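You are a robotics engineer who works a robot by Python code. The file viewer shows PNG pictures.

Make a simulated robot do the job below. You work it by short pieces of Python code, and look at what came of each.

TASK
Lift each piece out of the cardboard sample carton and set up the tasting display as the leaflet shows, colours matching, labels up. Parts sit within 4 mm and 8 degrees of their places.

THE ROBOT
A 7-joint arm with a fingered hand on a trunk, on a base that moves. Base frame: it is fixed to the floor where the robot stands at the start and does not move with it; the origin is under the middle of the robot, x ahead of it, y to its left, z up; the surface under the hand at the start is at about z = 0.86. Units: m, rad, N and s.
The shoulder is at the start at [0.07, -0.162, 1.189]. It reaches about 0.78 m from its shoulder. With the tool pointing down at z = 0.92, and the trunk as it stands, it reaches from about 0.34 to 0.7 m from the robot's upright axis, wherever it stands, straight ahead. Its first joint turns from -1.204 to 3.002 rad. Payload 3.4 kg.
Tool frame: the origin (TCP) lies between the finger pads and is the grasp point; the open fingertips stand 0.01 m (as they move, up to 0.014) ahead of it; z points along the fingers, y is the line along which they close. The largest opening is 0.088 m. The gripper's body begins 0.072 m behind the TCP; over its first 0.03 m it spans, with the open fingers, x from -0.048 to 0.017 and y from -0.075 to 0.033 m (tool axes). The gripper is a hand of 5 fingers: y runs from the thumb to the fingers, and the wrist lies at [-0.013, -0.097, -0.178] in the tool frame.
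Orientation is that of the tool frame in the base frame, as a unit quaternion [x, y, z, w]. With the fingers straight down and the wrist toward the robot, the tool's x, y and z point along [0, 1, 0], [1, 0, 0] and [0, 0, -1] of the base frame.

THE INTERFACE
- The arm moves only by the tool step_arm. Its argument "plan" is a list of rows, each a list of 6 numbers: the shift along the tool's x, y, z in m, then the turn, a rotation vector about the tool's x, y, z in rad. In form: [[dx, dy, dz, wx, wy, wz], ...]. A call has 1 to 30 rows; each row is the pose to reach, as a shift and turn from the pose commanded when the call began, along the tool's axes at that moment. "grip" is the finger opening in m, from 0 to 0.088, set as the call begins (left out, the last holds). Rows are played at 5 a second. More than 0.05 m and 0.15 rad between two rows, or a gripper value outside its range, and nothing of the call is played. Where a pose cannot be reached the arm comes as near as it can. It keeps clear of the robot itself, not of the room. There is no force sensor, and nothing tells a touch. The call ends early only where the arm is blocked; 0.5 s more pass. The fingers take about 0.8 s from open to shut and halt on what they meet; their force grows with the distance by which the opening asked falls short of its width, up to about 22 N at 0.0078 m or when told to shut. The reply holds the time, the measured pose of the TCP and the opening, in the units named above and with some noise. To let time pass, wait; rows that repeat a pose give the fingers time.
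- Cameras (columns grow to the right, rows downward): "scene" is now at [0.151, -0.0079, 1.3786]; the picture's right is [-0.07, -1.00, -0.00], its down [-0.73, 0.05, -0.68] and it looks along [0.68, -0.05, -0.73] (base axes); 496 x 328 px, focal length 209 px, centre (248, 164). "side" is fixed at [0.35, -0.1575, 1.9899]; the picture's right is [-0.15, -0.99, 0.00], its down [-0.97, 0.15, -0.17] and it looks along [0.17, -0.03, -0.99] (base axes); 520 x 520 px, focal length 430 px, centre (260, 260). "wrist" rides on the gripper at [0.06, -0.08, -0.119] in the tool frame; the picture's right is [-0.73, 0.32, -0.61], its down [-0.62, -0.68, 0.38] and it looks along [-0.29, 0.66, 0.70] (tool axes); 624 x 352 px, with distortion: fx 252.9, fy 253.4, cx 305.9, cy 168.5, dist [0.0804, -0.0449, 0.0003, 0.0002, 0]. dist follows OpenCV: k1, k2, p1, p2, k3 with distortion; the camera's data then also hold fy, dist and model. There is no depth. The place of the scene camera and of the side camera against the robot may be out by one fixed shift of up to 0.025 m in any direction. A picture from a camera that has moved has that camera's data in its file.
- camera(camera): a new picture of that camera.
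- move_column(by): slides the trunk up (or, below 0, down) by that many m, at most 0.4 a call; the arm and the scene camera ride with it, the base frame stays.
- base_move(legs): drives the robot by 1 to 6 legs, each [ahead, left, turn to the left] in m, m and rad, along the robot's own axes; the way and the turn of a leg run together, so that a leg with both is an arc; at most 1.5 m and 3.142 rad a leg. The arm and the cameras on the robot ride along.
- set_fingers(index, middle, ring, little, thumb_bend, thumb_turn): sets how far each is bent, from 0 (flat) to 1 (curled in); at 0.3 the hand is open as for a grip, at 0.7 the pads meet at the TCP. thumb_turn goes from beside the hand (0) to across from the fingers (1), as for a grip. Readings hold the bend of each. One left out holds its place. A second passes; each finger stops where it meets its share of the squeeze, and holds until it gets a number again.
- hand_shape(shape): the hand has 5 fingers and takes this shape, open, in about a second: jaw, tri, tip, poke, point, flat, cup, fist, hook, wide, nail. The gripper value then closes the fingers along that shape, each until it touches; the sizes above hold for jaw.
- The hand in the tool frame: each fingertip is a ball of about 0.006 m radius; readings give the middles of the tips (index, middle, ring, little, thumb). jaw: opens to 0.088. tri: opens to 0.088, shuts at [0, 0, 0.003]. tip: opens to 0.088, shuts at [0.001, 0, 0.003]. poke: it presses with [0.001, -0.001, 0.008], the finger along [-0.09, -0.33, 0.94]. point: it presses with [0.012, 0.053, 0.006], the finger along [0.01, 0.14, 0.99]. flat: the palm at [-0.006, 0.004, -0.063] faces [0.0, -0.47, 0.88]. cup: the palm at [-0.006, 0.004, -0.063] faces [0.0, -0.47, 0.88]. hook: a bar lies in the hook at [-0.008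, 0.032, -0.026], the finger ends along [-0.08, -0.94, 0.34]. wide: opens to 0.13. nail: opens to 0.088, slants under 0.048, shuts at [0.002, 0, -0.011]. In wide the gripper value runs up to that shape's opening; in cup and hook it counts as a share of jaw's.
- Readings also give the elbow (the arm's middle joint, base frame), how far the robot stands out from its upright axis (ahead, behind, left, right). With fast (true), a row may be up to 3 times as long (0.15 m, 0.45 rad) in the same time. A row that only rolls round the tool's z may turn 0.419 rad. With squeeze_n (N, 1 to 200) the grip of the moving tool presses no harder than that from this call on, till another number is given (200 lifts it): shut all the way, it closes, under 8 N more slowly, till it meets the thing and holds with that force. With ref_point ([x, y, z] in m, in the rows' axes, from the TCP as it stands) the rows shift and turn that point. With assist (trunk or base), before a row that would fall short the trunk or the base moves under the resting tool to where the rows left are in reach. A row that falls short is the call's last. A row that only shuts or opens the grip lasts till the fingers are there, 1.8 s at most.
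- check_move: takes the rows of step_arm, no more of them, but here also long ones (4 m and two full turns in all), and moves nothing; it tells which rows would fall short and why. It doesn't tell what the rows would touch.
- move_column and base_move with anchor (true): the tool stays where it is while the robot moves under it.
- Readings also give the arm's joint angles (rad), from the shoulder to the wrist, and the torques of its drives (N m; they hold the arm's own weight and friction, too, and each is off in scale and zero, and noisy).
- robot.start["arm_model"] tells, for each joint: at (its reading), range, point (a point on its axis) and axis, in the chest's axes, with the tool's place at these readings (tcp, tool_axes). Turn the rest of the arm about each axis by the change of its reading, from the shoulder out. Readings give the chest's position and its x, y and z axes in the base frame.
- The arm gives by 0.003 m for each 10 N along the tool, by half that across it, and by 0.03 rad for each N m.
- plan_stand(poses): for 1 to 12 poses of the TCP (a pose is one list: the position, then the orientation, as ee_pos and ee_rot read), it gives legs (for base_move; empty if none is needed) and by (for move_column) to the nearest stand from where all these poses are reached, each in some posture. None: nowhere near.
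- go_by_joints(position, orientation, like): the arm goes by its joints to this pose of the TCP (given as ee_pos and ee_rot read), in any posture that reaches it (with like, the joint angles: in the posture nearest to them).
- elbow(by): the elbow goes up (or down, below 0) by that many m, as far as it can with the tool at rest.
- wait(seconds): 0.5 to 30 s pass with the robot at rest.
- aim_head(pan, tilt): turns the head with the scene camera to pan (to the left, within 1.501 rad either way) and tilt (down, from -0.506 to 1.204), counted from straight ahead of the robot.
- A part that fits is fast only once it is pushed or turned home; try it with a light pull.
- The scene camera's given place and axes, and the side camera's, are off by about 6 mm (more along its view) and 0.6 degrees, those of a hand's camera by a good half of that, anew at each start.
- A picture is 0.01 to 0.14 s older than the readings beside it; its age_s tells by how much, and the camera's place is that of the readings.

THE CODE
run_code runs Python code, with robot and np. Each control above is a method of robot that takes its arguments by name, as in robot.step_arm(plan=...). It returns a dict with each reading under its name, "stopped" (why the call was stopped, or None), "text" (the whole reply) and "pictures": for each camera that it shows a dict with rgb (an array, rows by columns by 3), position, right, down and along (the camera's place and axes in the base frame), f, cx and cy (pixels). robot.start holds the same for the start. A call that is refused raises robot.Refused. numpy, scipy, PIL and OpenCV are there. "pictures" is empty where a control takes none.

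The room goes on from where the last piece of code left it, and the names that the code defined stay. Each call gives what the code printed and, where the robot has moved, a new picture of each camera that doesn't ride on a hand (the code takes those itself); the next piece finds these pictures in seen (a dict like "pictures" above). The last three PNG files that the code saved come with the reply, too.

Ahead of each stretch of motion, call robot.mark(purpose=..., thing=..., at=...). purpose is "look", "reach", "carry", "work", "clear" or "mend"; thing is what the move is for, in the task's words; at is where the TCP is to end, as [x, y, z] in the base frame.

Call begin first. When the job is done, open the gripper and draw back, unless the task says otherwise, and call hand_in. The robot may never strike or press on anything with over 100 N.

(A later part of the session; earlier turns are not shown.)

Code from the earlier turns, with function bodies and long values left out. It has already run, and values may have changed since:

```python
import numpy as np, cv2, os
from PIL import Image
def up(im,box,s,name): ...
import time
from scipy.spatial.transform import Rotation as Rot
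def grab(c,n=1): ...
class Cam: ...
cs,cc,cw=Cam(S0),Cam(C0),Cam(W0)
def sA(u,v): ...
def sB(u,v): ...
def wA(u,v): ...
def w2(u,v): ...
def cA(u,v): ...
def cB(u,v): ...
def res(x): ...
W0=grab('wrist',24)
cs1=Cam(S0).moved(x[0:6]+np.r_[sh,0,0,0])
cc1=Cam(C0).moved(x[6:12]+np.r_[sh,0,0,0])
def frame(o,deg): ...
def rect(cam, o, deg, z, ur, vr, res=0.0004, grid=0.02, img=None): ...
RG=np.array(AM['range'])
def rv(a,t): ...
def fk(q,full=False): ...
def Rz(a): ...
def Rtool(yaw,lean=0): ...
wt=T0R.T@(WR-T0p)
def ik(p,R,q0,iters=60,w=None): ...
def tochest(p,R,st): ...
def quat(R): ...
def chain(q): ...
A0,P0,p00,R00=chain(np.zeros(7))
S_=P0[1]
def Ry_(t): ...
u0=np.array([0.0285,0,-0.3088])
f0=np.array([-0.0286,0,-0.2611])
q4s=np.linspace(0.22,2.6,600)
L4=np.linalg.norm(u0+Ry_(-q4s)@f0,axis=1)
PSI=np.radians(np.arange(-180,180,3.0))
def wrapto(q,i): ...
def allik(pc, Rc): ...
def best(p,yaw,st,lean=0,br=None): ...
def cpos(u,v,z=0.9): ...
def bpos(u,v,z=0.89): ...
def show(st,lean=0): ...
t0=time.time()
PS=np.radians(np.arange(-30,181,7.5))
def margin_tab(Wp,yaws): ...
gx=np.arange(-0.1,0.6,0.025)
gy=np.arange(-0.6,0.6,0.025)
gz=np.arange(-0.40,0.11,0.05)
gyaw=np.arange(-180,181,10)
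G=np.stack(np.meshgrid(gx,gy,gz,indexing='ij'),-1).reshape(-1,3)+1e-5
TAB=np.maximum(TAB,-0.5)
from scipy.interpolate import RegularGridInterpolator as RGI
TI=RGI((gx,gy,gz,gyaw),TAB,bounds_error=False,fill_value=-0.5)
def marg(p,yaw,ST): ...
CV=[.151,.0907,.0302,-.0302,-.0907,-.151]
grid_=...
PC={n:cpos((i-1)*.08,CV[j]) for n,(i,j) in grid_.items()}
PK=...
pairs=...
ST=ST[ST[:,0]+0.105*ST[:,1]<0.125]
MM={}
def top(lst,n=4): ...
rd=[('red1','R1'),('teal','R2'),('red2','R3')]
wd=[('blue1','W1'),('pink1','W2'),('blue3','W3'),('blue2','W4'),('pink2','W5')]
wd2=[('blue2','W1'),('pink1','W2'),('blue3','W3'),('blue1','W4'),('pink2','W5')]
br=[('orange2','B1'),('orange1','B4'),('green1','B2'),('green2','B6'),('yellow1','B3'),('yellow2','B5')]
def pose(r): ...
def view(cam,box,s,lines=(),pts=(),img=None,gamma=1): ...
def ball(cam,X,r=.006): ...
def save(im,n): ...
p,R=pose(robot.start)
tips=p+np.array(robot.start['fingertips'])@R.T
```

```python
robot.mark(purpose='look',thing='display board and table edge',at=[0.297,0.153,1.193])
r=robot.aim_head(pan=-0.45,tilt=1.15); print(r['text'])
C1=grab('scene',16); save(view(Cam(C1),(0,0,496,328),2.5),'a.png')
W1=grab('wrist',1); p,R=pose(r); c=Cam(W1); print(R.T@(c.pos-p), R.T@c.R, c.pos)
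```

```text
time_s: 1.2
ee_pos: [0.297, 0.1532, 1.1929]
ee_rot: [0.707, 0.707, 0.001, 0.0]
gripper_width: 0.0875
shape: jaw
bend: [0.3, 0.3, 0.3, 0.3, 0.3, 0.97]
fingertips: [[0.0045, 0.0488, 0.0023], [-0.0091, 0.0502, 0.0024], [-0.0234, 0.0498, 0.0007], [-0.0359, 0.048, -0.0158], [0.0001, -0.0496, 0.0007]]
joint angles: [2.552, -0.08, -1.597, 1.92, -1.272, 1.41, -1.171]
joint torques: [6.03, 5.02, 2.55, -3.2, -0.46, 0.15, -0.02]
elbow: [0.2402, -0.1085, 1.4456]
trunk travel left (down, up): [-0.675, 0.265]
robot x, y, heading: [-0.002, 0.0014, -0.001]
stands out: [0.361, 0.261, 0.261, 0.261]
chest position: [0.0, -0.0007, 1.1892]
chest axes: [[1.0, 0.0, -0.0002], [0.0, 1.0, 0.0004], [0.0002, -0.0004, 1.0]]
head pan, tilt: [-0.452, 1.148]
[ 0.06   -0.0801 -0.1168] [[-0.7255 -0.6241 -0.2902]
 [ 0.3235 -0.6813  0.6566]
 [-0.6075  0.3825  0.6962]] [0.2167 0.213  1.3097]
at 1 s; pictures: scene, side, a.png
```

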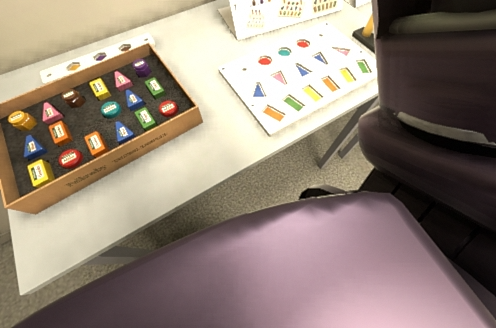

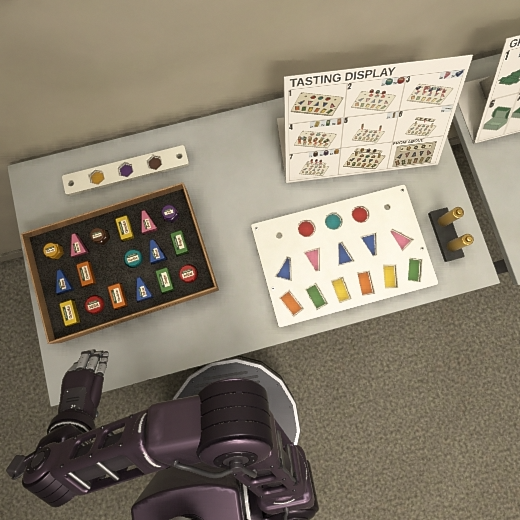

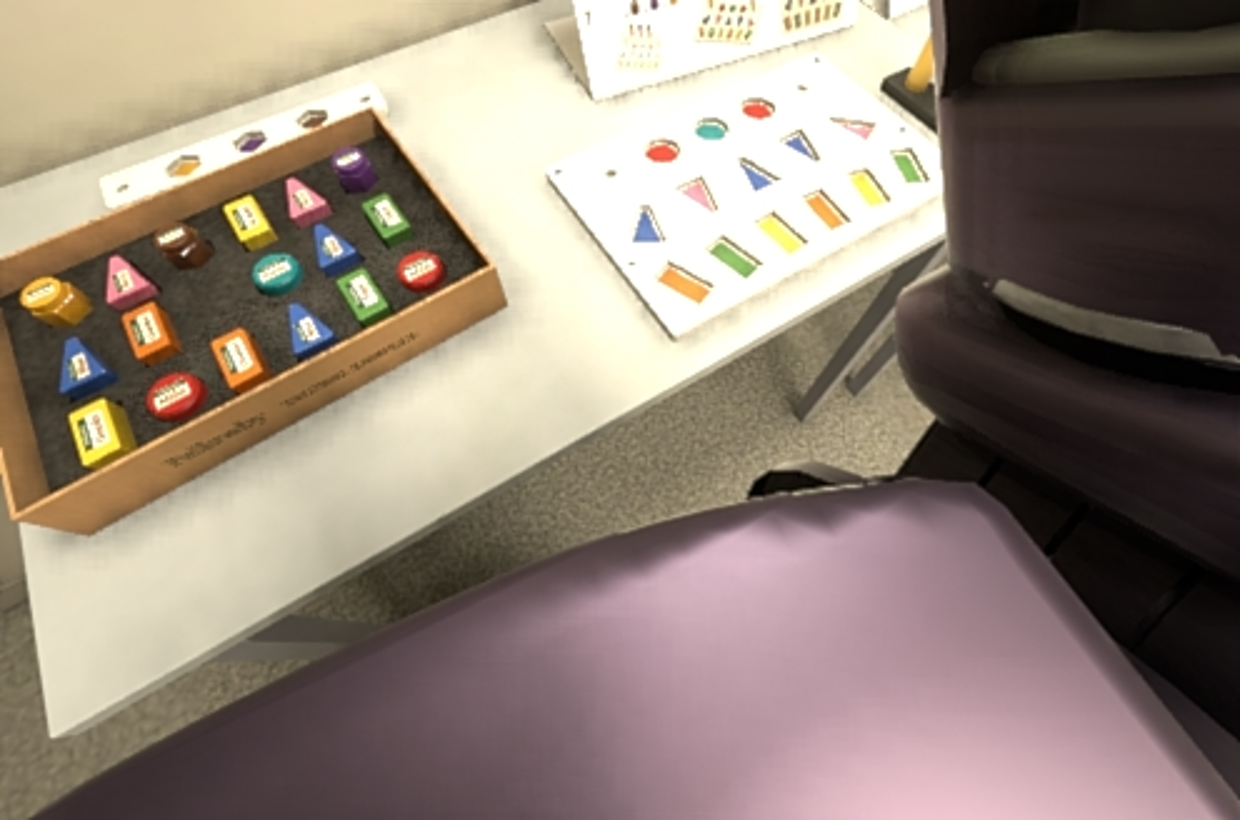

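```python
ST=np.array([(x_,y_,h,z) for x_ in np.arange(-0.04,.181,.02) for y_ in np.arange(-.45,.31,.025) for h in np.arange(-.3,1.31,.1) for z in np.arange(1.15,1.41,.05)])
ST=ST[ST[:,0]+0.105*ST[:,1]<0.118]; print(len(ST))
def pm(a,b,g):
    u,v,th=PK[b]; m=np.minimum(marg(PC[a],9.5+g,ST),marg(bpos(u,v),6+th+g,ST))
    m=np.minimum(m,marg(PC[a]+[0,0,.06],9.5+g,ST)+.08); m=np.minimum(m,marg(bpos(u,v,.93),6+th+g,ST)+.08); return m
MM={}
for a,b in pairs: MM[a,b,90]=pm(a,b,90)
for a,b in rd+[('red2','R1'),('red1','R3')]:
    for g in (0,30,45,60,90): MM[a,b,g]=pm(a,b,g)
G5=(0,30,45,60,90)
def T(l,gs=(90,)): return [(a,b,gs) for a,b in l]
print('rd+3w'); top(T(rd,G5)+T([('blue1','W1'),('blue3','W3'),('blue2','W4')]),3)
print('rd+p1'); top(T(rd,G5)+T([('pink1','W2')]),3)
print('rd+p1+b14'); top(T(rd,G5)+T([('pink1','W2'),('blue1','W4'),('blue2','W1'),('blue3','W3')]),3)
print('rd+p1+b1'); top(T(rd,G5)+T([('pink1','W2'),('blue1','W1'),('blue2','W4'),('blue3','W3')]),3)
print('p1+b1'); top(T([('pink1','W2'),('blue1','W1')]),3)
print('p1+b14'); top(T([('pink1','W2'),('blue1','W4')]),3)
print('p2+..'); top(T([('pink2','W5'),('blue3','W3')]),3)
print('p2+bars'); top(T([('pink2','W5')]+br),3)
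print('p2+bars right'); top(T([('pink2','W5'),('green2','B6'),('yellow2','B5'),('orange1','B4'),('green1','B2')]),3)
print('bars'); top(T(br),3)
print('bars left'); top(T([('orange2','B1'),('yellow1','B3')]),3)
```

```text
27744
rd+3w
   [ 0.1   -0.075  0.6    1.25 ] 0.24 [('red1', 'R1', {0: 0.2, 30: 0.32, 45: 0.34, 60: 0.34, 90: 0.26}), ('teal', 'R2', {0: 0.21, 30: 0.27, 45: 0.34, 60: 0.33, 90: 0.23}), ('red2', 'R3', {0: 0.01, 30: 0.03, 45: 0.17, 60: 0.24, 90: -0.11}), ('blue1', 'W1', {90: 0.3}), ('blue3', 'W3', {90: 0.29}), ('blue2', 'W4', {90: 0.31})]
   [ 0.08  -0.075  0.6    1.25 ] 0.23 
   [ 0.12 -0.1   0.7   1.3 ] 0.23 
rd+p1
   [ 0.06 -0.05  0.7   1.2 ] 0.15 [('red1', 'R1', {0: 0.18, 30: 0.33, 45: 0.39, 60: 0.4, 90: 0.13}), ('teal', 'R2', {0: 0.22, 30: 0.38, 45: 0.36, 60: 0.28, 90: 0.02}), ('red2', 'R3', {0: 0.03, 30: 0.11, 45: 0.15, 60: -0.06, 90: -0.42}), ('pink1', 'W2', {90: 0.2})]
   [ 0.08  -0.075  0.8    1.25 ] 0.15 
   [ 0.04 -0.05  0.8   1.2 ] 0.15 
rd+p1+b14
   [ 0.08  -0.075  0.8    1.25 ] 0.15 [('red1', 'R1', {0: 0.16, 30: 0.29, 45: 0.27, 60: 0.34, 90: 0.3}), ('teal', 'R2', {0: 0.19, 30: 0.24, 45: 0.34, 60: 0.3, 90: 0.08}), ('red2', 'R3', {0: -0.02, 30: 0.06, 45: 0.15, 60: 0.02, 90: -0.33}), ('pink1', 'W2', {90: 0.21}), ('blue1', 'W4', {90: 0.3}), ('blue2', 'W1', {90: 0.42}), ('blue3', 'W3', {90: 0.19})]
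   [ 0.06 -0.05  0.7   1.2 ] 0.15 
   [0.08 0.   0.4  1.15] 0.14 
rd+p1+b1
   [ 0.08  -0.075  0.8    1.25 ] 0.15 [('red1', 'R1', {0: 0.16, 30: 0.29, 45: 0.27, 60: 0.34, 90: 0.3}), ('teal', 'R2', {0: 0.19, 30: 0.24, 45: 0.34, 60: 0.3, 90: 0.08}), ('red2', 'R3', {0: -0.02, 30: 0.06, 45: 0.15, 60: 0.02, 90: -0.33}), ('pink1', 'W2', {90: 0.21}), ('blue1', 'W1', {90: 0.38}), ('blue2', 'W4', {90: 0.3}), ('blue3', 'W3', {90: 0.19})]
   [ 0.06 -0.05  0.7   1.2 ] 0.15 
   [0.08 0.   0.4  1.15] 0.14 
p1+b1
   [0.08 0.1  0.7  1.35] 0.39 [('pink1', 'W2', {90: 0.39}), ('blue1', 'W1', {90: 0.4})]
   [0.08 0.05 0.8  1.35] 0.36 
   [0.08  0.075 0.7   1.35 ] 0.36 
p1+b14
   [0.04  0.125 0.5   1.15 ] 0.33 [('pink1', 'W2', {90: 0.33}), ('blue1', 'W4', {90: 0.34})]
   [0.02  0.125 0.6   1.15 ] 0.33 
   [0.04 0.15 0.5  1.15] 0.32 
p2+..
   [ 0.14  -0.225  0.7    1.25 ] 0.35 [('pink2', 'W5', {90: 0.36}), ('blue3', 'W3', {90: 0.35})]
   [ 0.14 -0.25  0.8   1.25] 0.35 
   [ 0.14  -0.275  0.9    1.25 ] 0.34 
p2+bars
   [ 0.12  -0.175  0.6    1.25 ] 0.11 [('pink2', 'W5', {90: 0.19}), ('orange2', 'B1', {90: 0.11}), ('orange1', 'B4', {90: 0.25}), ('green1', 'B2', {90: 0.15}), ('green2', 'B6', {90: 0.21}), ('yellow1', 'B3', {90: 0.12}), ('yellow2', 'B5', {90: 0.21})]
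   [ 0.1   -0.175  0.6    1.2  ] 0.07 
   [ 0.12 -0.15  0.5   1.25] 0.06 
p2+bars right
   [ 0.12  -0.175  0.6    1.25 ] 0.15 [('pink2', 'W5', {90: 0.19}), ('green2', 'B6', {90: 0.21}), ('yellow2', 'B5', {90: 0.21}), ('orange1', 'B4', {90: 0.25}), ('green1', 'B2', {90: 0.15})]
   [ 0.1   -0.175  0.6    1.2  ] 0.11 
   [ 0.12 -0.15  0.5   1.2 ] 0.1 
bars
   [ 0.12 -0.1   0.4   1.25] 0.19 [('orange2', 'B1', {90: 0.22}), ('orange1', 'B4', {90: 0.26}), ('green1', 'B2', {90: 0.19}), ('green2', 'B6', {90: 0.2}), ('yellow1', 'B3', {90: 0.19}), ('yellow2', 'B5', {90: 0.33})]
   [ 0.1   -0.125  0.5    1.25 ] 0.17 
   [ 0.12  -0.075  0.3    1.25 ] 0.16 
bars left
   [ 0.12  -0.025  0.6    1.4  ] 0.41 [('orange2', 'B1', {90: 0.41}), ('yellow1', 'B3', {90: 0.41})]
   [ 0.12 -0.05  0.7   1.4 ] 0.41 
   [ 0.1   -0.025  0.7    1.4  ] 0.38
at 1 s; pictures: none, as the robot has not moved
```

```python
from scipy.ndimage import gaussian_filter1d
def yaw_of(R): return np.degrees(np.arctan2(R[1,1],R[0,1]))
def rows_for(p0,R0,poses): return [list(map(float,np.r_[R0.T@(p-p0),Rot.from_matrix(R0.T@R).as_rotvec()])) for p,R in poses]
def smooth_path(keys,vmax=0.046,wmax=7.8,acc=0.016,rad=0.02,v0=0.006,v1=0.004):
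    # keys: [x,y,z,yaw deg]; rounded corners, eased speed; returns one key per row
    K=np.array(keys,float); sc=np.array([1,1,1,vmax/wmax])
    def nrm(d): return np.maximum(np.linalg.norm(d[...,:3],axis=-1),np.abs(d[...,3])*sc[3])
    pts=[K[0]]
    for i in range(1,len(K)-1):
        a,b,c=K[i-1],K[i],K[i+1]; la,lc=nrm(b-a),nrm(c-b)
        rr=rad[i-1] if hasattr(rad,'__len__') else rad
        ra=min(rr,la*(0.5 if i>1 else 0.9)); rc=min(rr*2,lc*(0.5 if i<len(K)-2 else 0.9))
        if i==len(K)-2 and i>1: ra=min(rr*2,la*.5); rc=min(rr,lc*.9)
        s=b+(a-b)*ra/la; e=b+(c-b)*rc/lc
        for t in np.linspace(0,1,12): pts.append((1-t)**2*s+2*t*(1-t)*b+t*t*e)
    pts.append(K[-1]); pts=np.array(pts); s=np.r_[0,np.cumsum(nrm(np.diff(pts,axis=0)))]; Lt=s[-1]
    if Lt<1e-6: return K[-1:]
    ss=np.linspace(0,Lt,600); v=np.minimum(vmax,np.minimum(np.sqrt(v0**2+2*acc*ss),np.sqrt(v1**2+2*acc*0.7*(Lt-ss))))
    tt=np.r_[0,np.cumsum(np.diff(ss)/(0.5*(v[1:]+v[:-1])))]; n=max(1,int(np.ceil(tt[-1])))
    sq=np.interp(np.linspace(0,tt[-1],n+1)[1:],tt,ss)
    return np.stack([np.interp(sq,s,pts[:,j]) for j in range(4)],1)
def emul(keys,st,rnow):
    # check a path as if the robot stood at st
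    p0,R0=pose(rnow); bx,by,bh=rnow['robot x, y, heading']; cz=rnow['chest position'][2]
    ps=[]
    for k in keys:
        pc,Rc=tochest(k[:3],Rtool(k[3]),st); ps.append((Rz(bh)@pc+[bx,by,cz],Rz(bh)@Rc))
    return robot.check_move(plan=rows_for(p0,R0,ps))
st1=(0.10,-0.075,0.6,1.25)
def K(p,z,y): return [p[0],p[1],z,y]
def cyc(a,b,g):
    u,v,th=PK[b]; y0=9.5+g; y1=6+th+g
    if y1>200: y1-=360
    pa=PC[a]; pb=bpos(u,v); mid=(pa+pb)/2
    return [K(pa,.975,y0),K(pa,.90,y0),K(pa,.975,y0),K(mid,.98,(y0+y1)/2),K(pb,.95,y1),K(pb,.885,y1),K(pb,.96,y1)]
for seq in ([('red1','R1',60),('teal','R2',60)],[('red2','R3',60),('blue3','W3',90)],[('blue1','W1',90),('blue2','W4',90)]):
    keys=sum([cyc(*s) for s in seq],[])
    try: print(seq,emul(keys,st1,r)['text'])
    except robot.Refused as e: print(e)
print(cs1.onz(np.array([[287,182],[437,165.]]),.862))
```

```text
[('red1', 'R1', 60), ('teal', 'R2', 60)] would fall short: row 5, 9, 10 (row 5: joint 7 at its end (1 is at the shoulder); short by 0.197 m and 0.017 rad; another posture of the arm reaches the last pose; with assist the robot looks for a place from which the rows are in reach)
fingertips at the last pose, as now bent (base frame): [[0.268, -0.504, 0.897], [0.276, -0.515, 0.896], [0.283, -0.527, 0.899], [0.288, -0.539, 0.915], [0.186, -0.56, 0.898]]
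[('red2', 'R3', 60), ('blue3', 'W3', 90)] would fall short: row 1, 2, 3, 4, 5, 6, 7, 8, 11, 12, 13, 14 (row 1: joint 4 at its end (1 is at the shoulder); short by 0.253 m and 0.349 rad; another posture of the arm reaches the last pose; with assist the robot looks for a place from which the rows are in reach)
fingertips at the last pose, as now bent (base frame): [[0.171, -0.447, 0.897], [0.184, -0.453, 0.896], [0.197, -0.46, 0.899], [0.207, -0.468, 0.915], [0.129, -0.537, 0.898]]
[('blue1', 'W1', 90), ('blue2', 'W4', 90)] would fall short: row 1, 2, 3, 4, 9, 11, 12 (row 1: joint 7 at its end (1 is at the shoulder); short by 0.041 m and 0.122 rad; another posture of the arm reaches the last pose; with assist the robot looks for a place from which the rows are in reach)
fingertips at the last pose, as now bent (base frame): [[0.097, -0.605, 0.898], [0.085, -0.6, 0.897], [0.072, -0.593, 0.9], [0.062, -0.585, 0.916], [0.14, -0.516, 0.898]]
[[ 0.7214 -0.2851  0.862 ]
 [ 0.7054 -0.6926  0.862 ]]
at 1 s; pictures: scene, side
```

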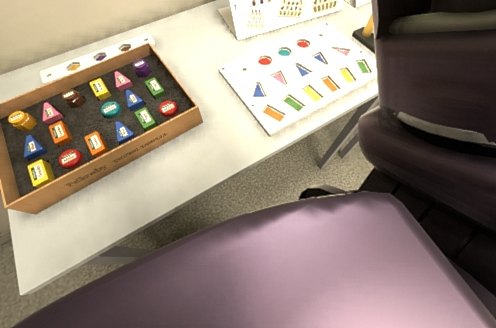

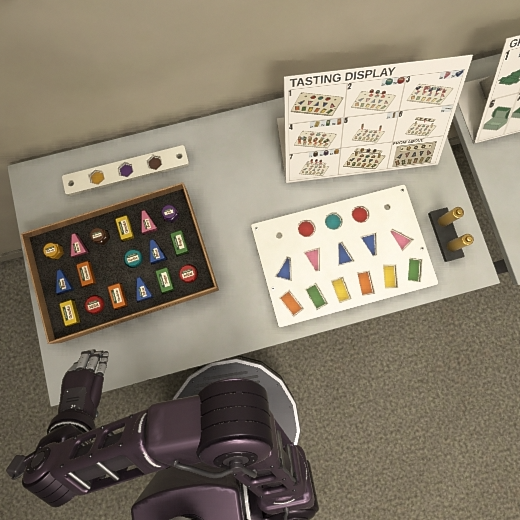

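```python
def dense(keys,step=0.03):
    K_=np.array(keys,float); out=[K_[0]]
    for a,b in zip(K_[:-1],K_[1:]):
        n=max(1,int(np.ceil(max(np.linalg.norm(b[:3]-a[:3])/step,abs(b[3]-a[3])/7))))
        out+=[a+(b-a)*t for t in np.linspace(0,1,n+1)[1:]]
    return np.array(out)
def dp(keys,st,q0=None,verbose=False,jump=0.45):
    D=dense(keys); prev=None; hist=[]
    for k in D:
        pc,Rc=tochest(k[:3],Rtool(k[3]),st); o=allik(pc,Rc)
        if o is None: return -1,None
        q,m,el,L=o; m=m[:2].copy(); m[:,el[:,2]+st[3]<0.99]=-9
        q=q[:2].reshape(-1,7); m=np.minimum(m.ravel(),(0.567-L)*12); ok=m>-0.3; q=q[ok]; m=m[ok]
        if len(q)==0: return -1,None
        if prev is None:
            val=m.copy() if q0 is None else np.where(np.abs(q-q0).max(1)<0.25,1.,-9); bp=None
        else:
            d=np.abs(q[:,None]-prev[0][None]).max(-1); c=np.where(d<jump,prev[1][None]+1e-4*prev[2][None],-9); bp=c.argmax(1); val=np.minimum(np.where(c.max(1)>-5,prev[1][bp],-9),m)
        prev=(q,val,m); hist.append((q,bp,m))
    i=np.argmax(val); Q=[]
    for q,bp,m in hist[::-1]:
        Q.append(np.r_[q[i],m[i]]); 
        if bp is not None: i=bp[i]
    Q=np.array(Q[::-1])
    if verbose:
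        for k,q in zip(D,Q): print(np.round(k,2),np.round(q,2))
    return val.max(),Q
print(dp(cyc('red1','R1',60),st1,verbose=True)[0])
print(dp(cyc('blue1','W1',90),st1,verbose=True)[0])
```

```text
[ 0.47  0.24  0.98 69.5 ] [ 1.63  0.38 -1.99  1.87  0.84 -0.85  1.25  0.57]
[ 0.47  0.24  0.95 69.5 ] [ 1.54  0.38 -1.96  1.84  0.77 -0.85  1.23  0.56]
[ 0.47  0.24  0.92 69.5 ] [ 1.48  0.37 -1.99  1.79  0.7  -0.83  1.25  0.58]
[ 0.47  0.24  0.9  69.5 ] [ 1.4   0.37 -1.96  1.74  0.65 -0.82  1.23  0.59]
[ 0.47  0.24  0.92 69.5 ] [ 1.48  0.37 -1.99  1.79  0.7  -0.83  1.25  0.58]
[ 0.47  0.24  0.95 69.5 ] [ 1.54  0.38 -1.96  1.84  0.77 -0.85  1.23  0.56]
[ 0.47  0.24  0.98 69.5 ] [ 1.63  0.38 -1.99  1.87  0.84 -0.85  1.25  0.57]
[ 0.48  0.21  0.98 69.32] [ 1.64  0.47 -2.01  1.96  0.8  -0.85  1.26  0.55]
[ 0.48  0.19  0.98 69.15] [ 1.69  0.54 -2.08  2.04  0.76 -0.82  1.3   0.47]
[ 0.49  0.16  0.98 68.97] [ 1.74  0.61 -2.16  2.11  0.71 -0.78  1.34  0.4 ]
[ 0.49  0.13  0.98 68.8 ] [ 1.76  0.7  -2.19  2.18  0.68 -0.78  1.32  0.33]
[ 0.5   0.1   0.98 68.62] [ 1.83  0.77 -2.29  2.24  0.63 -0.73  1.34  0.28]
[ 0.51  0.08  0.98 68.45] [ 1.69  0.95 -2.11  2.28  0.7  -0.8   1.12  0.23]
[ 0.51  0.05  0.98 68.28] [ 1.35  1.12 -1.71  2.32  0.79 -0.9   0.84  0.2 ]
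[ 0.52  0.02  0.98 68.1 ] [ 1.02  1.22 -1.34  2.34  0.86 -0.95  0.66  0.17]
[ 0.52 -0.01  0.98 67.92] [ 0.66  1.29 -0.95  2.36  0.93 -0.96  0.51  0.16]
[ 0.53 -0.04  0.98 67.75] [ 0.28  1.34 -0.56  2.36  1.   -0.93  0.38  0.15]
[ 0.53 -0.06  0.98 67.58] [-0.14  1.39 -0.16  2.34  1.06 -0.86  0.28  0.17]
[ 0.54 -0.09  0.97 67.4 ] [-0.58  1.35  0.29  2.32  1.15 -0.84  0.12  0.19]
[ 0.55 -0.12  0.97 67.22] [-0.92  1.32  0.61  2.28  1.25 -0.78 -0.02  0.23]
[ 0.55 -0.15  0.97 67.05] [-0.82  1.16  0.62  2.24  1.34 -0.93 -0.23  0.28]
[ 0.56 -0.17  0.96 66.88] [-0.79  1.04  0.69  2.18  1.41 -1.03 -0.39  0.33]
[ 0.56 -0.2   0.96 66.7 ] [-0.79  0.98  0.75  2.11  1.47 -1.1  -0.52  0.32]
[ 0.57 -0.23  0.96 66.53] [-0.83  0.95  0.82  2.04  1.53 -1.12 -0.64  0.29]
[ 0.57 -0.26  0.96 66.35] [-0.85  0.93  0.87  1.96  1.59 -1.15 -0.76  0.27]
[ 0.58 -0.28  0.95 66.18] [-0.87  0.92  0.91  1.86  1.65 -1.18 -0.87  0.24]
[ 0.59 -0.31  0.95 66.  ] [-0.93  0.95  0.94  1.76  1.73 -1.17 -0.98  0.23]
[ 0.59 -0.31  0.93 66.  ] [-0.87  0.93  0.87  1.73  1.7  -1.14 -1.02  0.27]
[ 0.59 -0.31  0.91 66.  ] [-0.83  0.91  0.8   1.69  1.68 -1.12 -1.06  0.29]
[ 0.59 -0.31  0.88 66.  ] [-0.81  0.92  0.72  1.64  1.7  -1.06 -1.11  0.34]
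[ 0.59 -0.31  0.91 66.  ] [-0.83  0.91  0.81  1.69  1.68 -1.12 -1.05  0.29]
[ 0.59 -0.31  0.94 66.  ] [-0.89  0.93  0.89  1.74  1.71 -1.15 -1.    0.26]
[ 0.59 -0.31  0.96 66.  ] [-0.95  0.95  0.98  1.78  1.74 -1.18 -0.96  0.2 ]
0.15457448892458237
[ 0.54  0.31  0.98 99.5 ] [ 1.43  0.23 -1.68  1.12  1.71 -0.76 -0.34  0.63]
[ 0.54  0.31  0.95 99.5 ] [ 1.5   0.18 -1.94  1.08  1.98 -0.59 -0.44  0.57]
[ 0.54  0.31  0.92 99.5 ] [ 1.5   0.14 -2.06  1.02  2.13 -0.51 -0.55  0.5 ]
[ 0.54  0.31  0.9  99.5 ] [ 1.46  0.11 -2.12  0.95  2.25 -0.47 -0.65  0.41]
[ 0.54  0.31  0.92 99.5 ] [ 1.5   0.14 -2.06  1.02  2.13 -0.51 -0.55  0.5 ]
[ 0.54  0.31  0.95 99.5 ] [ 1.5   0.18 -1.94  1.08  1.98 -0.59 -0.44  0.57]
[ 0.54  0.31  0.98 99.5 ] [ 1.43  0.23 -1.68  1.12  1.71 -0.76 -0.34  0.63]
[ 0.54  0.29  0.98 97.82] [ 1.49  0.33 -1.78  1.3   1.68 -0.68 -0.2   0.73]
[ 0.54  0.26  0.98 96.15] [ 1.49  0.43 -1.79  1.45  1.57 -0.67 -0.06  0.74]
[ 0.53  0.23  0.98 94.48] [ 1.5   0.52 -1.8   1.59  1.47 -0.67  0.05  0.75]
[ 0.53  0.2   0.98 92.8 ] [ 1.5   0.62 -1.8   1.71  1.38 -0.67  0.15  0.74]
[ 0.53  0.17  0.98 91.12] [ 1.55  0.7  -1.87  1.82  1.31 -0.63  0.25  0.69]
[ 0.53  0.15  0.98 89.45] [ 1.61  0.77 -1.96  1.93  1.25 -0.6   0.35  0.59]
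[ 0.52  0.12  0.98 87.78] [ 1.67  0.84 -2.05  2.02  1.17 -0.56  0.44  0.5 ]
[ 0.52  0.09  0.98 86.1 ] [ 1.69  0.94 -2.08  2.1   1.11 -0.57  0.48  0.41]
[ 0.52  0.06  0.98 84.42] [ 1.38  1.09 -1.71  2.18  1.11 -0.76  0.35  0.34]
[ 0.52  0.04  0.98 82.75] [ 0.99  1.17 -1.26  2.24  1.11 -0.9   0.25  0.27]
[ 0.51  0.01  0.98 81.08] [ 0.67  1.23 -0.93  2.29  1.11 -0.94  0.19  0.22]
[ 0.51 -0.02  0.97 79.4 ] [ 0.27  1.24 -0.52  2.33  1.12 -0.99  0.11  0.18]
[ 0.51 -0.05  0.97 77.72] [-0.1   1.2  -0.12  2.37  1.14 -1.03  0.02  0.15]
[ 0.51 -0.08  0.97 76.05] [-0.55  1.43  0.16  2.38  1.13 -0.75  0.1   0.13]
[ 0.5  -0.1   0.96 74.38] [-0.98  1.34  0.58  2.39  1.19 -0.75 -0.01  0.12]
[ 0.5  -0.13  0.96 72.7 ] [-0.99  1.17  0.66  2.39  1.26 -0.85 -0.18  0.13]
[ 0.5  -0.16  0.96 71.03] [-0.98  1.01  0.72  2.37  1.33 -0.95 -0.34  0.14]
[ 0.5  -0.19  0.96 69.35] [-0.95  0.86  0.79  2.34  1.38 -1.07 -0.48  0.17]
[ 0.49 -0.22  0.95 67.68] [-0.91  0.73  0.86  2.31  1.42 -1.19 -0.6   0.21]
[ 0.49 -0.24  0.95 66.  ] [-0.94  0.67  0.94  2.26  1.47 -1.21 -0.69  0.2 ]
[ 0.49 -0.24  0.93 66.  ] [-0.91  0.64  0.87  2.22  1.43 -1.18 -0.74  0.23]
[ 0.49 -0.24  0.91 66.  ] [-0.88  0.62  0.8   2.17  1.39 -1.16 -0.79  0.26]
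[ 0.49 -0.24  0.88 66.  ] [-0.86  0.6   0.75  2.12  1.36 -1.13 -0.84  0.28]
[ 0.49 -0.24  0.91 66.  ] [-0.89  0.62  0.81  2.18  1.4  -1.16 -0.78  0.25]
[ 0.49 -0.24  0.94 66.  ] [-0.92  0.65  0.89  2.23  1.44 -1.19 -0.73  0.22]
[ 0.49 -0.24  0.96 66.  ] [-1.    0.71  0.97  2.27  1.5  -1.17 -0.67  0.15]
0.12167126659709604
at 1 s; pictures: none, as the robot has not moved
```

```python
PS=np.radians(np.arange(0,136,5))
def margin_tab(Wp,yaws):
    L=np.linalg.norm(Wp,axis=1); i0=np.argmax(L4); q4=np.interp(-L,-L4[i0:],q4s[i0:])
    E=Ry_(-q4); w0=u0+E@f0; a=w0/np.linalg.norm(w0,axis=1,keepdims=True); b=u0-a*(a@u0)[:,None]; b/=np.linalg.norm(b,axis=1,keepdims=True); F0=np.stack([a,b,np.cross(a,b)],2)
    A=Wp/L[:,None]; up_=np.array([0,0,1.])-A*A[:,2:3]; up_/=np.linalg.norm(up_,axis=1,keepdims=True)+1e-9; sd=np.cross(A,up_)
    out=np.full((len(Wp),len(yaws)),-9.)
    for ps in PS:
        B=np.cos(ps)*up_+np.sin(ps)*sd; F=np.stack([A,B,np.cross(A,B)],2); R3=F@np.swapaxes(F0,1,2)
        q1=-np.arctan2(R3[:,0,2],R3[:,2,2]); q2=np.arcsin(np.clip(R3[:,1,2],-1,1)); q3=-np.arctan2(R3[:,1,0],R3[:,1,1])
        q1=wrapto(q1,0)
        ms=np.min([np.minimum(q-RG[i,0],RG[i,1]-q) for i,q in ((0,q1),(1,q2),(2,q3),(3,q4))]+[1.55-q2,q1+0.1],0)
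        el=R3@u0; ms[el[:,2]<Wp[:,2]-0.05]=-9
        R4=R3@E
        for j,y in enumerate(yaws):
            Rw=np.swapaxes(R4,1,2)@(Rtool(y)@R00.T)
            q6=np.arccos(np.clip(Rw[:,2,2],-1,1)); q5=-np.arctan2(Rw[:,1,2],Rw[:,0,2]); q7=-np.arctan2(Rw[:,2,1],-Rw[:,2,0])
            mw=np.min([RG[4,1]-np.abs(q5),RG[5,1]-q6,RG[6,1]-np.abs(q7),q6,q5+1],0)
            out[:,j]=np.maximum(out[:,j],np.minimum(ms,mw))
    return np.minimum(out,((0.567-L)*12)[:,None])
TAB=np.maximum(margin_tab(G,gyaw).reshape(len(gx),len(gy),len(gz),len(gyaw)),-.5)
TI=RGI((gx,gy,gz,gyaw),TAB,bounds_error=False,fill_value=-0.5)
print(marg((.5,-.4,.89),0,(0,0,0,1.189)),best((.5,-.4,.89),0,(0,0,0,1.189)))
ST=np.array([(x_,y_,h,z) for x_ in np.arange(-0.08,.181,.02) for y_ in np.arange(-.45,.41,.025) for h in np.arange(-.4,1.01,.1) for z in np.arange(1.1,1.41,.05)])
ST=ST[ST[:,0]+0.105*ST[:,1]<0.118]
def pm(a,b,g,flip=0):
    u,v,th=PK[b]; y0=9.5+g; y1=6+th+g-flip
    if th==180: y1-=360
    pa=PC[a]; pb=bpos(u,v); m=np.minimum(marg(pa,y0,ST),marg(pb,y1,ST))
    m=np.minimum(m,marg(pa+[0,0,.06],y0,ST)+.08); m=np.minimum(m,marg(bpos(u,v,.93),y1,ST)+.08)
    for t in (.25,.5,.75):
        pt=pa+(pb-pa)*t; pt[2]=.975
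        m=np.minimum(m,np.max([marg(pt+[dx,0,0],y0+(y1-y0)*t,ST) for dx in (0,.04,.08)],0)+.05)
    return m
MM={}
for a,b in pairs+[('red2','R1'),('red1','R3')]:
    s=''
    for g in ((0,30,45) if b[0]=='R' else (0,90,-90))+(('f',) if b[0]=='B' else ()):
        m=pm(a,b,g) if g!='f' else pm(a,b,90,180); MM[a,b,g]=m; k=np.argmax(m); s+=f' | {g}: {m[k]:.2f} n={np.sum(m>.15)} {np.round(ST[k],2)}'
    print(a,b,s)
```

```text
[0.3809] (np.float64(0.7949376435046536), (np.int64(0), np.int64(85)), array([ 1.3853,  1.3451, -1.7707,  1.6245,  1.1859, -0.5927,  0.5063]))
red1 R1  | 0: 0.41 n=1962 [-0.08  0.    0.4   1.25] | 30: 0.46 n=1992 [ 0.02  0.08 -0.    1.1 ] | 45: 0.47 n=1743 [0.08 0.03 0.1  1.3 ]
teal R2  | 0: 0.46 n=2194 [ 0.    0.05 -0.    1.1 ] | 30: 0.51 n=1807 [ 0.1  0.  -0.   1.3] | 45: 0.49 n=1474 [ 0.12 -0.02 -0.    1.3 ]
red2 R3  | 0: 0.46 n=4321 [-0.08 -0.2   0.4   1.25] | 30: 0.55 n=4109 [ 0.02 -0.2   0.2   1.3 ] | 45: 0.55 n=3637 [ 0.1  -0.15 -0.    1.3 ]
blue1 W1  | 0: 0.50 n=2410 [-0.04  0.25 -0.    1.25] | 90: 0.37 n=352 [ 0.08  0.15 -0.    1.3 ] | -90: 0.10 n=0 [0.04 0.23 0.6  1.4 ]
blue3 W1  | 0: 0.58 n=6974 [-0.08  0.13 -0.    1.3 ] | 90: 0.59 n=4417 [ 0.08  0.05 -0.1   1.35] | -90: 0.15 n=0 [-0.04  0.08  0.6   1.4 ]
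blue2 W1  | 0: 0.67 n=6422 [ 0.06  0.25 -0.4   1.3 ] | 90: 0.50 n=2067 [ 0.1   0.05 -0.2   1.25] | -90: 0.23 n=227 [0.   0.13 0.7  1.4 ]
blue1 W3  | 0: 0.32 n=304 [0.   0.13 0.1  1.2 ] | 90: 0.13 n=0 [0.1  0.03 0.1  1.25] | -90: 0.06 n=0 [0.08 0.28 0.1  1.25]
blue3 W3  | 0: 0.47 n=2854 [-0.08 -0.02  0.2   1.3 ] | 90: 0.42 n=977 [ 0.12 -0.1   0.2   1.4 ] | -90: 0.15 n=0 [ 0.08  0.25 -0.3   1.15]
blue2 W3  | 0: 0.53 n=2904 [ 0.02  0.08 -0.1   1.25] | 90: 0.40 n=534 [ 0.12 -0.07 -0.    1.3 ] | -90: 0.17 n=12 [0.02 0.08 0.6  1.4 ]
blue1 W4  | 0: 0.04 n=0 [ 0.12 -0.02  0.4   1.35] | 90: 0.37 n=473 [ 0.1   0.15 -0.1   1.2 ] | -90: -0.38 n=0 [0.1  0.03 0.5  1.2 ]
blue3 W4  | 0: 0.15 n=3 [ 0.14 -0.25  0.7   1.4 ] | 90: 0.47 n=2317 [0.1 0.  0.1 1.4] | -90: -0.00 n=0 [ 0.08 -0.05  0.3   1.25]
blue2 W4  | 0: 0.16 n=5 [ 0.14 -0.3   0.9   1.4 ] | 90: 0.46 n=1368 [ 0.1   0.05 -0.    1.35] | -90: 0.02 n=0 [ 0.12 -0.05  0.3   1.3 ]
pink1 W2  | 0: 0.11 n=0 [ 0.08 -0.02  0.9   1.4 ] | 90: 0.31 n=341 [ 0.08  0.3  -0.    1.25] | -90: -0.07 n=0 [0.1  0.13 0.4  1.3 ]
pink2 W2  | 0: 0.18 n=30 [ 0.06 -0.17  0.9   1.4 ] | 90: 0.22 n=128 [0.   0.   0.7  1.15] | -90: 0.01 n=0 [0.1  0.08 0.4  1.35]
pink1 W5  | 0: 0.09 n=0 [0.1  0.   0.1  1.15] | 90: -0.10 n=0 [ 0.12 -0.12  0.5   1.15] | -90: -0.04 n=0 [0.1  0.15 0.3  1.2 ]
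pink2 W5  | 0: 0.31 n=159 [ 0.08 -0.05 -0.    1.25] | 90: 0.07 n=0 [ 0.14 -0.22  0.4   1.2 ] | -90: 0.07 n=0 [0.1 0.1 0.2 1.3]
orange2 B1  | 0: 0.47 n=1385 [-0.02  0.23 -0.1   1.3 ] | 90: 0.35 n=242 [ 0.1   0.13 -0.    1.35] | -90: 0.17 n=14 [0.02 0.33 0.3  1.4 ] | f: 0.41 n=793 [ 0.08  0.3  -0.3   1.3 ]
orange1 B4  | 0: 0.42 n=1176 [-0.08  0.08 -0.    1.2 ] | 90: 0.30 n=183 [ 0.1  -0.02 -0.    1.35] | -90: 0.12 n=0 [ 0.06  0.28 -0.3   1.15] | f: 0.48 n=1872 [ 0.1   0.15 -0.2   1.35]
green1 B2  | 0: 0.60 n=4669 [-0.04  0.13 -0.2   1.3 ] | 90: 0.52 n=3280 [ 0.12 -0.02 -0.1   1.4 ] | -90: 0.23 n=320 [-0.06  0.2   0.4   1.4 ] | f: 0.50 n=1999 [ 0.08  0.23 -0.3   1.35]
green2 B6  | 0: 0.47 n=1371 [ 0.06  0.05 -0.3   1.2 ] | 90: 0.28 n=72 [ 0.12 -0.1  -0.2   1.25] | -90: 0.12 n=0 [0.1  0.03 0.2  1.4 ] | f: 0.37 n=674 [ 0.1   0.05 -0.1   1.3 ]
yellow1 B3  | 0: 0.33 n=515 [-0.08  0.15 -0.    1.15] | 90: 0.24 n=49 [ 0.1   0.05 -0.    1.3 ] | -90: 0.10 n=0 [ 0.04  0.35 -0.2   1.15] | f: 0.50 n=1711 [ 0.08  0.25 -0.3   1.3 ]
yellow2 B5  | 0: 0.38 n=270 [ 0.08  0.13 -0.2   1.2 ] | 90: 0.03 n=0 [ 0.12 -0.02  0.1   1.25] | -90: 0.09 n=0 [0.1  0.15 0.3  1.35] | f: 0.23 n=159 [0.08 0.05 0.3  1.25]
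red2 R1  | 0: 0.52 n=9273 [ 0.04  0.1  -0.4   1.1 ] | 30: 0.65 n=9198 [-0.04 -0.17  0.3   1.3 ] | 45: 0.67 n=8460 [ 0.02 -0.1  -0.    1.25]
red1 R3  | 0: 0.32 n=328 [0.   0.   0.3  1.15] | 30: 0.32 n=350 [-0.02 -0.12  0.4   1.2 ] | 45: 0.30 n=270 [ 0.12 -0.02  0.1   1.25]
at 1 s; pictures: none, as the robot has not moved
```

```python
G3=(0,30,45)
print('rd'); top(T(rd,G3),2)
print('rd+b3'); top(T(rd,G3)+T([('blue3','W3'),('blue2','W1')]),2)
print('rd+b3+W4'); top(T(rd,G3)+T([('blue3','W3'),('blue2','W1'),('blue1','W4')]),2)
print('rd+b3+W4b'); top(T(rd,G3)+T([('blue3','W3'),('blue1','W1'),('blue2','W4')]),2)
print('rd+b3+W4c'); top(T(rd,G3)+T([('blue2','W3'),('blue1','W1'),('blue3','W4')]),2)
print('b1+p1'); top(T([('blue1','W4'),('pink1','W2')]),2)
print('b1+p1'); top(T([('blue1','W1'),('pink1','W2')]),2)
print('bars0'); top(T(br,(0,)),2)
print('bars0+p2'); top(T(br+[('pink2','W5')],(0,)),2)
print('bars90'); top(T(br,(90,)),2)
print('bars any'); top(T(br,(90,'f')),2)
print('bars 0/90'); top(T(br,(90,0)),2)
print('bars 0/90+p2'); top(T(br+[('pink2','W5')],(90,0)),2)
print('all any'); top(T(rd,G3)+T(wd+br,(90,0)),2)
print('all any2'); top(T(rd,G3)+T(wd2+br,(90,0)),2)
```

```text
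rd
   [-0.04  -0.075  0.3    1.2  ] 0.37 [('red1', 'R1', {0: 0.18, 30: 0.36, 45: 0.39}), ('teal', 'R2', {0: 0.42, 30: 0.38, 45: 0.17}), ('red2', 'R3', {0: 0.37, 30: -0.05, 45: -0.34})]
   [-0.04  -0.075  0.3    1.15 ] 0.37 
rd+b3
   [ 0.04  -0.075  0.2    1.25 ] 0.27 [('red1', 'R1', {0: 0.05, 30: 0.23, 45: 0.28}), ('teal', 'R2', {0: 0.36, 30: 0.42, 45: 0.43}), ('red2', 'R3', {0: 0.27, 30: 0.37, 45: 0.16}), ('blue3', 'W3', {90: 0.27}), ('blue2', 'W1', {90: 0.35})]
   [ 0.1   -0.025  0.1    1.3  ] 0.27 
rd+b3+W4
   [0.1   0.025 0.1   1.25 ] 0.12 [('red1', 'R1', {0: 0.1, 30: 0.31, 45: 0.38}), ('teal', 'R2', {0: 0.23, 30: 0.36, 45: 0.35}), ('red2', 'R3', {0: 0.18, 30: 0.12, 45: -0.16}), ('blue3', 'W3', {90: 0.13}), ('blue2', 'W1', {90: 0.12}), ('blue1', 'W4', {90: 0.15})]
   [0.08  0.025 0.1   1.2  ] 0.06 
rd+b3+W4b
   [0.1   0.025 0.1   1.25 ] 0.12 [('red1', 'R1', {0: 0.1, 30: 0.31, 45: 0.38}), ('teal', 'R2', {0: 0.23, 30: 0.36, 45: 0.35}), ('red2', 'R3', {0: 0.18, 30: 0.12, 45: -0.16}), ('blue3', 'W3', {90: 0.13}), ('blue1', 'W1', {90: 0.12}), ('blue2', 'W4', {90: 0.16})]
   [0.08  0.025 0.1   1.2  ] 0.06 
rd+b3+W4c
   [0.1   0.025 0.1   1.25 ] 0.12 [('red1', 'R1', {0: 0.1, 30: 0.31, 45: 0.38}), ('teal', 'R2', {0: 0.23, 30: 0.36, 45: 0.35}), ('red2', 'R3', {0: 0.18, 30: 0.12, 45: -0.16}), ('blue2', 'W3', {90: 0.13}), ('blue1', 'W1', {90: 0.12}), ('blue3', 'W4', {90: 0.16})]
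   [0.08  0.025 0.1   1.2  ] 0.06 
b1+p1
   [0.02 0.1  0.5  1.15] 0.19 [('blue1', 'W4', {90: 0.19}), ('pink1', 'W2', {90: 0.22})]
   [0.    0.075 0.6   1.15 ] 0.18 
b1+p1
   [ 0.08   0.225 -0.     1.25 ] 0.22 [('blue1', 'W1', {90: 0.22}), ('pink1', 'W2', {90: 0.22})]
   [ 0.08   0.225 -0.     1.2  ] 0.2 
bars0
   [ 0.   0.1 -0.1  1.1] 0.05 [('orange2', 'B1', {0: 0.19}), ('orange1', 'B4', {0: 0.23}), ('green1', 'B2', {0: 0.12}), ('green2', 'B6', {0: 0.05}), ('yellow1', 'B3', {0: 0.11}), ('yellow2', 'B5', {0: 0.27})]
   [-0.02   0.075 -0.     1.2  ] 0.04 
bars0+p2
   [ 0.06  -0.075  0.3    1.25 ] -0.08 [('orange2', 'B1', {0: -0.02}), ('orange1', 'B4', {0: 0.01}), ('green1', 'B2', {0: 0.11}), ('green2', 'B6', {0: -0.08}), ('yellow1', 'B3', {0: -0.07}), ('yellow2', 'B5', {0: -0.04}), ('pink2', 'W5', {0: -0.04})]
   [ 0.    -0.025  0.1    1.1  ] -0.08 
bars90
   [ 0.12  -0.025 -0.     1.25 ] -0.05 [('orange2', 'B1', {90: 0.06}), ('orange1', 'B4', {90: 0.03}), ('green1', 'B2', {90: 0.18}), ('green2', 'B6', {90: -0.02}), ('yellow1', 'B3', {90: -0.05}), ('yellow2', 'B5', {90: -0.05})]
   [ 0.12 -0.05  0.2   1.3 ] -0.07 
bars any
   [ 0.1    0.125 -0.1    1.25 ] 0.08 [('orange2', 'B1', {90: 0.23, 'f': 0.0}), ('orange1', 'B4', {90: -0.38, 'f': 0.17}), ('green1', 'B2', {90: 0.15, 'f': 0.09}), ('green2', 'B6', {90: -0.5, 'f': 0.16}), ('yellow1', 'B3', {90: -0.0, 'f': 0.12}), ('yellow2', 'B5', {90: -0.5, 'f': 0.08})]
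   [0.06  0.125 0.3   1.2  ] 0.08 
bars 0/90
   [ 0.08   0.075 -0.1    1.3  ] 0.1 [('orange2', 'B1', {90: 0.07, 0: 0.13}), ('orange1', 'B4', {90: -0.23, 0: 0.1}), ('green1', 'B2', {90: 0.29, 0: 0.02}), ('green2', 'B6', {90: -0.5, 0: 0.13}), ('yellow1', 'B3', {90: 0.15, 0: 0.03}), ('yellow2', 'B5', {90: -0.5, 0: 0.21})]
   [ 0.04  0.05 -0.    1.3 ] 0.09 
bars 0/90+p2
   [ 0.1  -0.05  0.1   1.25] -0.01 [('orange2', 'B1', {90: 0.01, 0: -0.03}), ('orange1', 'B4', {90: -0.0, 0: 0.09}), ('green1', 'B2', {90: 0.07, 0: -0.07}), ('green2', 'B6', {90: 0.0, 0: -0.09}), ('yellow1', 'B3', {90: -0.01, 0: -0.21}), ('yellow2', 'B5', {90: -0.18, 0: 0.07}), ('pink2', 'W5', {90: -0.46, 0: 0.13})]
   [ 0.1  0.  -0.1  1.2] -0.01 
all any
   [ 0.12  -0.025  0.1    1.2  ] -0.05 [('red1', 'R1', {0: -0.0, 30: 0.2, 45: 0.28}), ('teal', 'R2', {0: 0.06, 30: 0.17, 45: 0.27}), ('red2', 'R3', {0: 0.08, 30: 0.22, 45: 0.26}), ('blue1', 'W1', {90: 0.0, 0: -0.14}), ('pink1', 'W2', {90: -0.24, 0: -0.01}), ('blue3', 'W3', {90: 0.12, 0: 0.08}), ('blue2', 'W4', {90: -0.03, 0: -0.12}), ('pink2', 'W5', {90: -0.48, 0: 0.01}), ('orange2', 'B1', {90: 0.03, 0: -0.06}), ('orange1', 'B4', {90: 0.02, 0: -0.1}), ('green1', 'B2', {90: -0.13, 0: 0.04}), ('green2', 'B6', {90: -0.05, 0: -0.35}), ('yellow1', 'B3', {90: 0.01, 0: -0.13}), ('yellow2', 'B5', {90: -0.02, 0: -0.24})]
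   [ 0.12  -0.025  0.1    1.25 ] -0.08 
all any2
   [ 0.12  -0.025  0.1    1.2  ] -0.05 [('red1', 'R1', {0: -0.0, 30: 0.2, 45: 0.28}), ('teal', 'R2', {0: 0.06, 30: 0.17, 45: 0.27}), ('red2', 'R3', {0: 0.08, 30: 0.22, 45: 0.26}), ('blue2', 'W1', {90: 0.02, 0: -0.01}), ('pink1', 'W2', {90: -0.24, 0: -0.01}), ('blue3', 'W3', {90: 0.12, 0: 0.08}), ('blue1', 'W4', {90: -0.03, 0: -0.14}), ('pink2', 'W5', {90: -0.48, 0: 0.01}), ('orange2', 'B1', {90: 0.03, 0: -0.06}), ('orange1', 'B4', {90: 0.02, 0: -0.1}), ('green1', 'B2', {90: -0.13, 0: 0.04}), ('green2', 'B6', {90: -0.05, 0: -0.35}), ('yellow1', 'B3', {90: 0.01, 0: -0.13}), ('yellow2', 'B5', {90: -0.02, 0: -0.24})]
   [ 0.12  -0.025  0.1    1.25 ] -0.08
at 1 s; pictures: none, as the robot has not moved
```

```python
LOG=[]; VIEWS=[]
def note_(r,tag=''):
    global last; last=r; LOG.append((tag,{k:v for k,v in r.items() if k not in('pictures','text')}))
    p,R=pose(r); tilt=np.degrees(R[:2,2])
    print(f"{tag}: t={r['time_s']} p={np.round(p,4)} yaw={yaw_of(R):.2f} tilt={np.round(tilt,2)} w={r['gripper_width']} q={np.round(r['joint angles'],2)} stop={r['stopped']}")
    return r
def stand_now(): return tuple(last['robot x, y, heading'])+(last['chest position'][2],)
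def base_to(x_,y_,h,anchor=False):
    bx,by,bh=last['robot x, y, heading']; d=Rz(bh).T@np.array([x_-bx,y_-by,0]); th=h-bh
    d=Rz(-th/2)@d/np.sinc(th/2/np.pi)
    kw=dict(anchor=True) if anchor else {}
    r=robot.base_move(legs=[[float(d[0]),float(d[1]),float(th)]],**kw); note_(r,'base'); print('  stand',stand_now()); return r
def wview(tag,n=12):
    p=grab('wrist',n); p.pop('rs'); v=dict(tag=tag,p=p,r=LOG[-1][1],pose=pose(last)); VIEWS.append(v); return v
def qfor(p,yaw,st):
    pc,Rc=tochest(p,Rtool(yaw),st); q,m,el,L=allik(pc,Rc); ok=(PSI>0)&(PSI<2.3)&(q[0][:,1]<1.35)
    mm=np.where(ok,np.minimum(m[0],1.7-q[0][:,1]),-9); k=np.argmax(mm); return q[0][k],mm[k]
note_(r,'start'); VIEWS.append(dict(tag='start',p=W0,r=LOG[-1][1],pose=pose(r)))
st1=(0.06,-0.06,0.15,1.27)
ST_=ST; ST=np.array([st1,(0.04,-0.075,0.2,1.25),(0.07,-.04,.15,1.27),(0.05,-.05,.17,1.25)])
for a,b,g in [('red1','R1',45),('teal','R2',45),('red2','R3',30),('blue3','W3',90),('blue2','W1',90)]: print(a,pm(a,b,g))
ST=ST_
robot.mark(purpose='reach',thing='red round piece',at=[float(v) for v in PC['red1']])
note_(robot.hand_shape(shape='tri'),'tri'); print(last['fingertips'])
base_to(*st1[:3])
note_(robot.move_column(by=0.08),'col'); print(stand_now())
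v=wview('stand1'); c=Cam(v['p']); p,R=v['pose']; print(R.T@(c.pos-p), R.T@c.R)
pt=PC['red1'].copy(); pt[2]=1.02
ql,mq=qfor(pt,54.5,stand_now()); print(ql,mq)
note_(robot.go_by_joints(position=list(pt),orientation=quat(Rtool(54.5)),like=list(ql)),'joints')
v2=wview('above red1'); c=Cam(v2['p']); p,R=v2['pose']; print(R.T@(c.pos-p), R.T@c.R)
save(view(Cam(v['p']),(0,0,624,352),2),'a.png'); save(view(c,(0,0,624,352),2),'b.png')
```

```text
start: t=1.2 p=[0.297  0.1532 1.1929] yaw=-0.00 tilt=[0.08 0.08] w=0.0875 q=[ 2.55 -0.08 -1.6   1.92 -1.27  1.41 -1.17] stop=None
red1 [0.2708 0.2815 0.3417 0.3366]
teal [0.4528 0.4325 0.4289 0.4124]
red2 [0.3911 0.3704 0.3153 0.3087]
blue3 [0.2904 0.2709 0.2572 0.242 ]
blue2 [0.3704 0.3493 0.2989 0.3229]
tri: t=2.1 p=[0.297  0.1532 1.193 ] yaw=-0.00 tilt=[0.08 0.08] w=0.0863 q=[ 2.55 -0.08 -1.6   1.92 -1.27  1.41 -1.17] stop=None
[[0.0078, 0.049, 0.002], [-0.0056, 0.0499, 0.0035], [-0.0211, -0.0045, -0.0433], [-0.0307, -0.0077, -0.0465], [0.0001, -0.0496, 0.0007]]
base: t=3.6 p=[0.3361 0.1337 1.1909] yaw=8.92 tilt=[-0.09  0.07] w=0.0863 q=[ 2.55 -0.08 -1.6   1.92 -1.27  1.41 -1.17] stop=None
  stand (0.0665, -0.0634, 0.15, 1.1892)
col: t=5.2 p=[0.3352 0.1349 1.2701] yaw=8.92 tilt=[-0.07 -0.09] w=0.0863 q=[ 2.55 -0.08 -1.6   1.92 -1.27  1.41 -1.17] stop=None
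(0.0665, -0.0635, 0.15, 1.2678)
[ 0.0603 -0.0808 -0.1191] [[-0.7282 -0.6216 -0.2888]
 [ 0.3213 -0.6817  0.6573]
 [-0.6054  0.3858  0.6961]]
[ 1.3849 -0.1118 -1.6061  1.4845  0.8856 -1.1122  0.9275] 0.2896717745284872
joints: t=9.0 p=[0.4728 0.2414 1.0203] yaw=54.62 tilt=[-0.25 -0.04] w=0.0863 q=[ 1.38 -0.1  -1.6   1.49  0.88 -1.12  0.92] stop=None
[ 0.0627 -0.0793 -0.1189] [[-0.7266 -0.6225 -0.2909]
 [ 0.3202 -0.6814  0.6582]
 [-0.6079  0.3851  0.6944]]
at 9 s; pictures: scene, side, a.png, b.png
```

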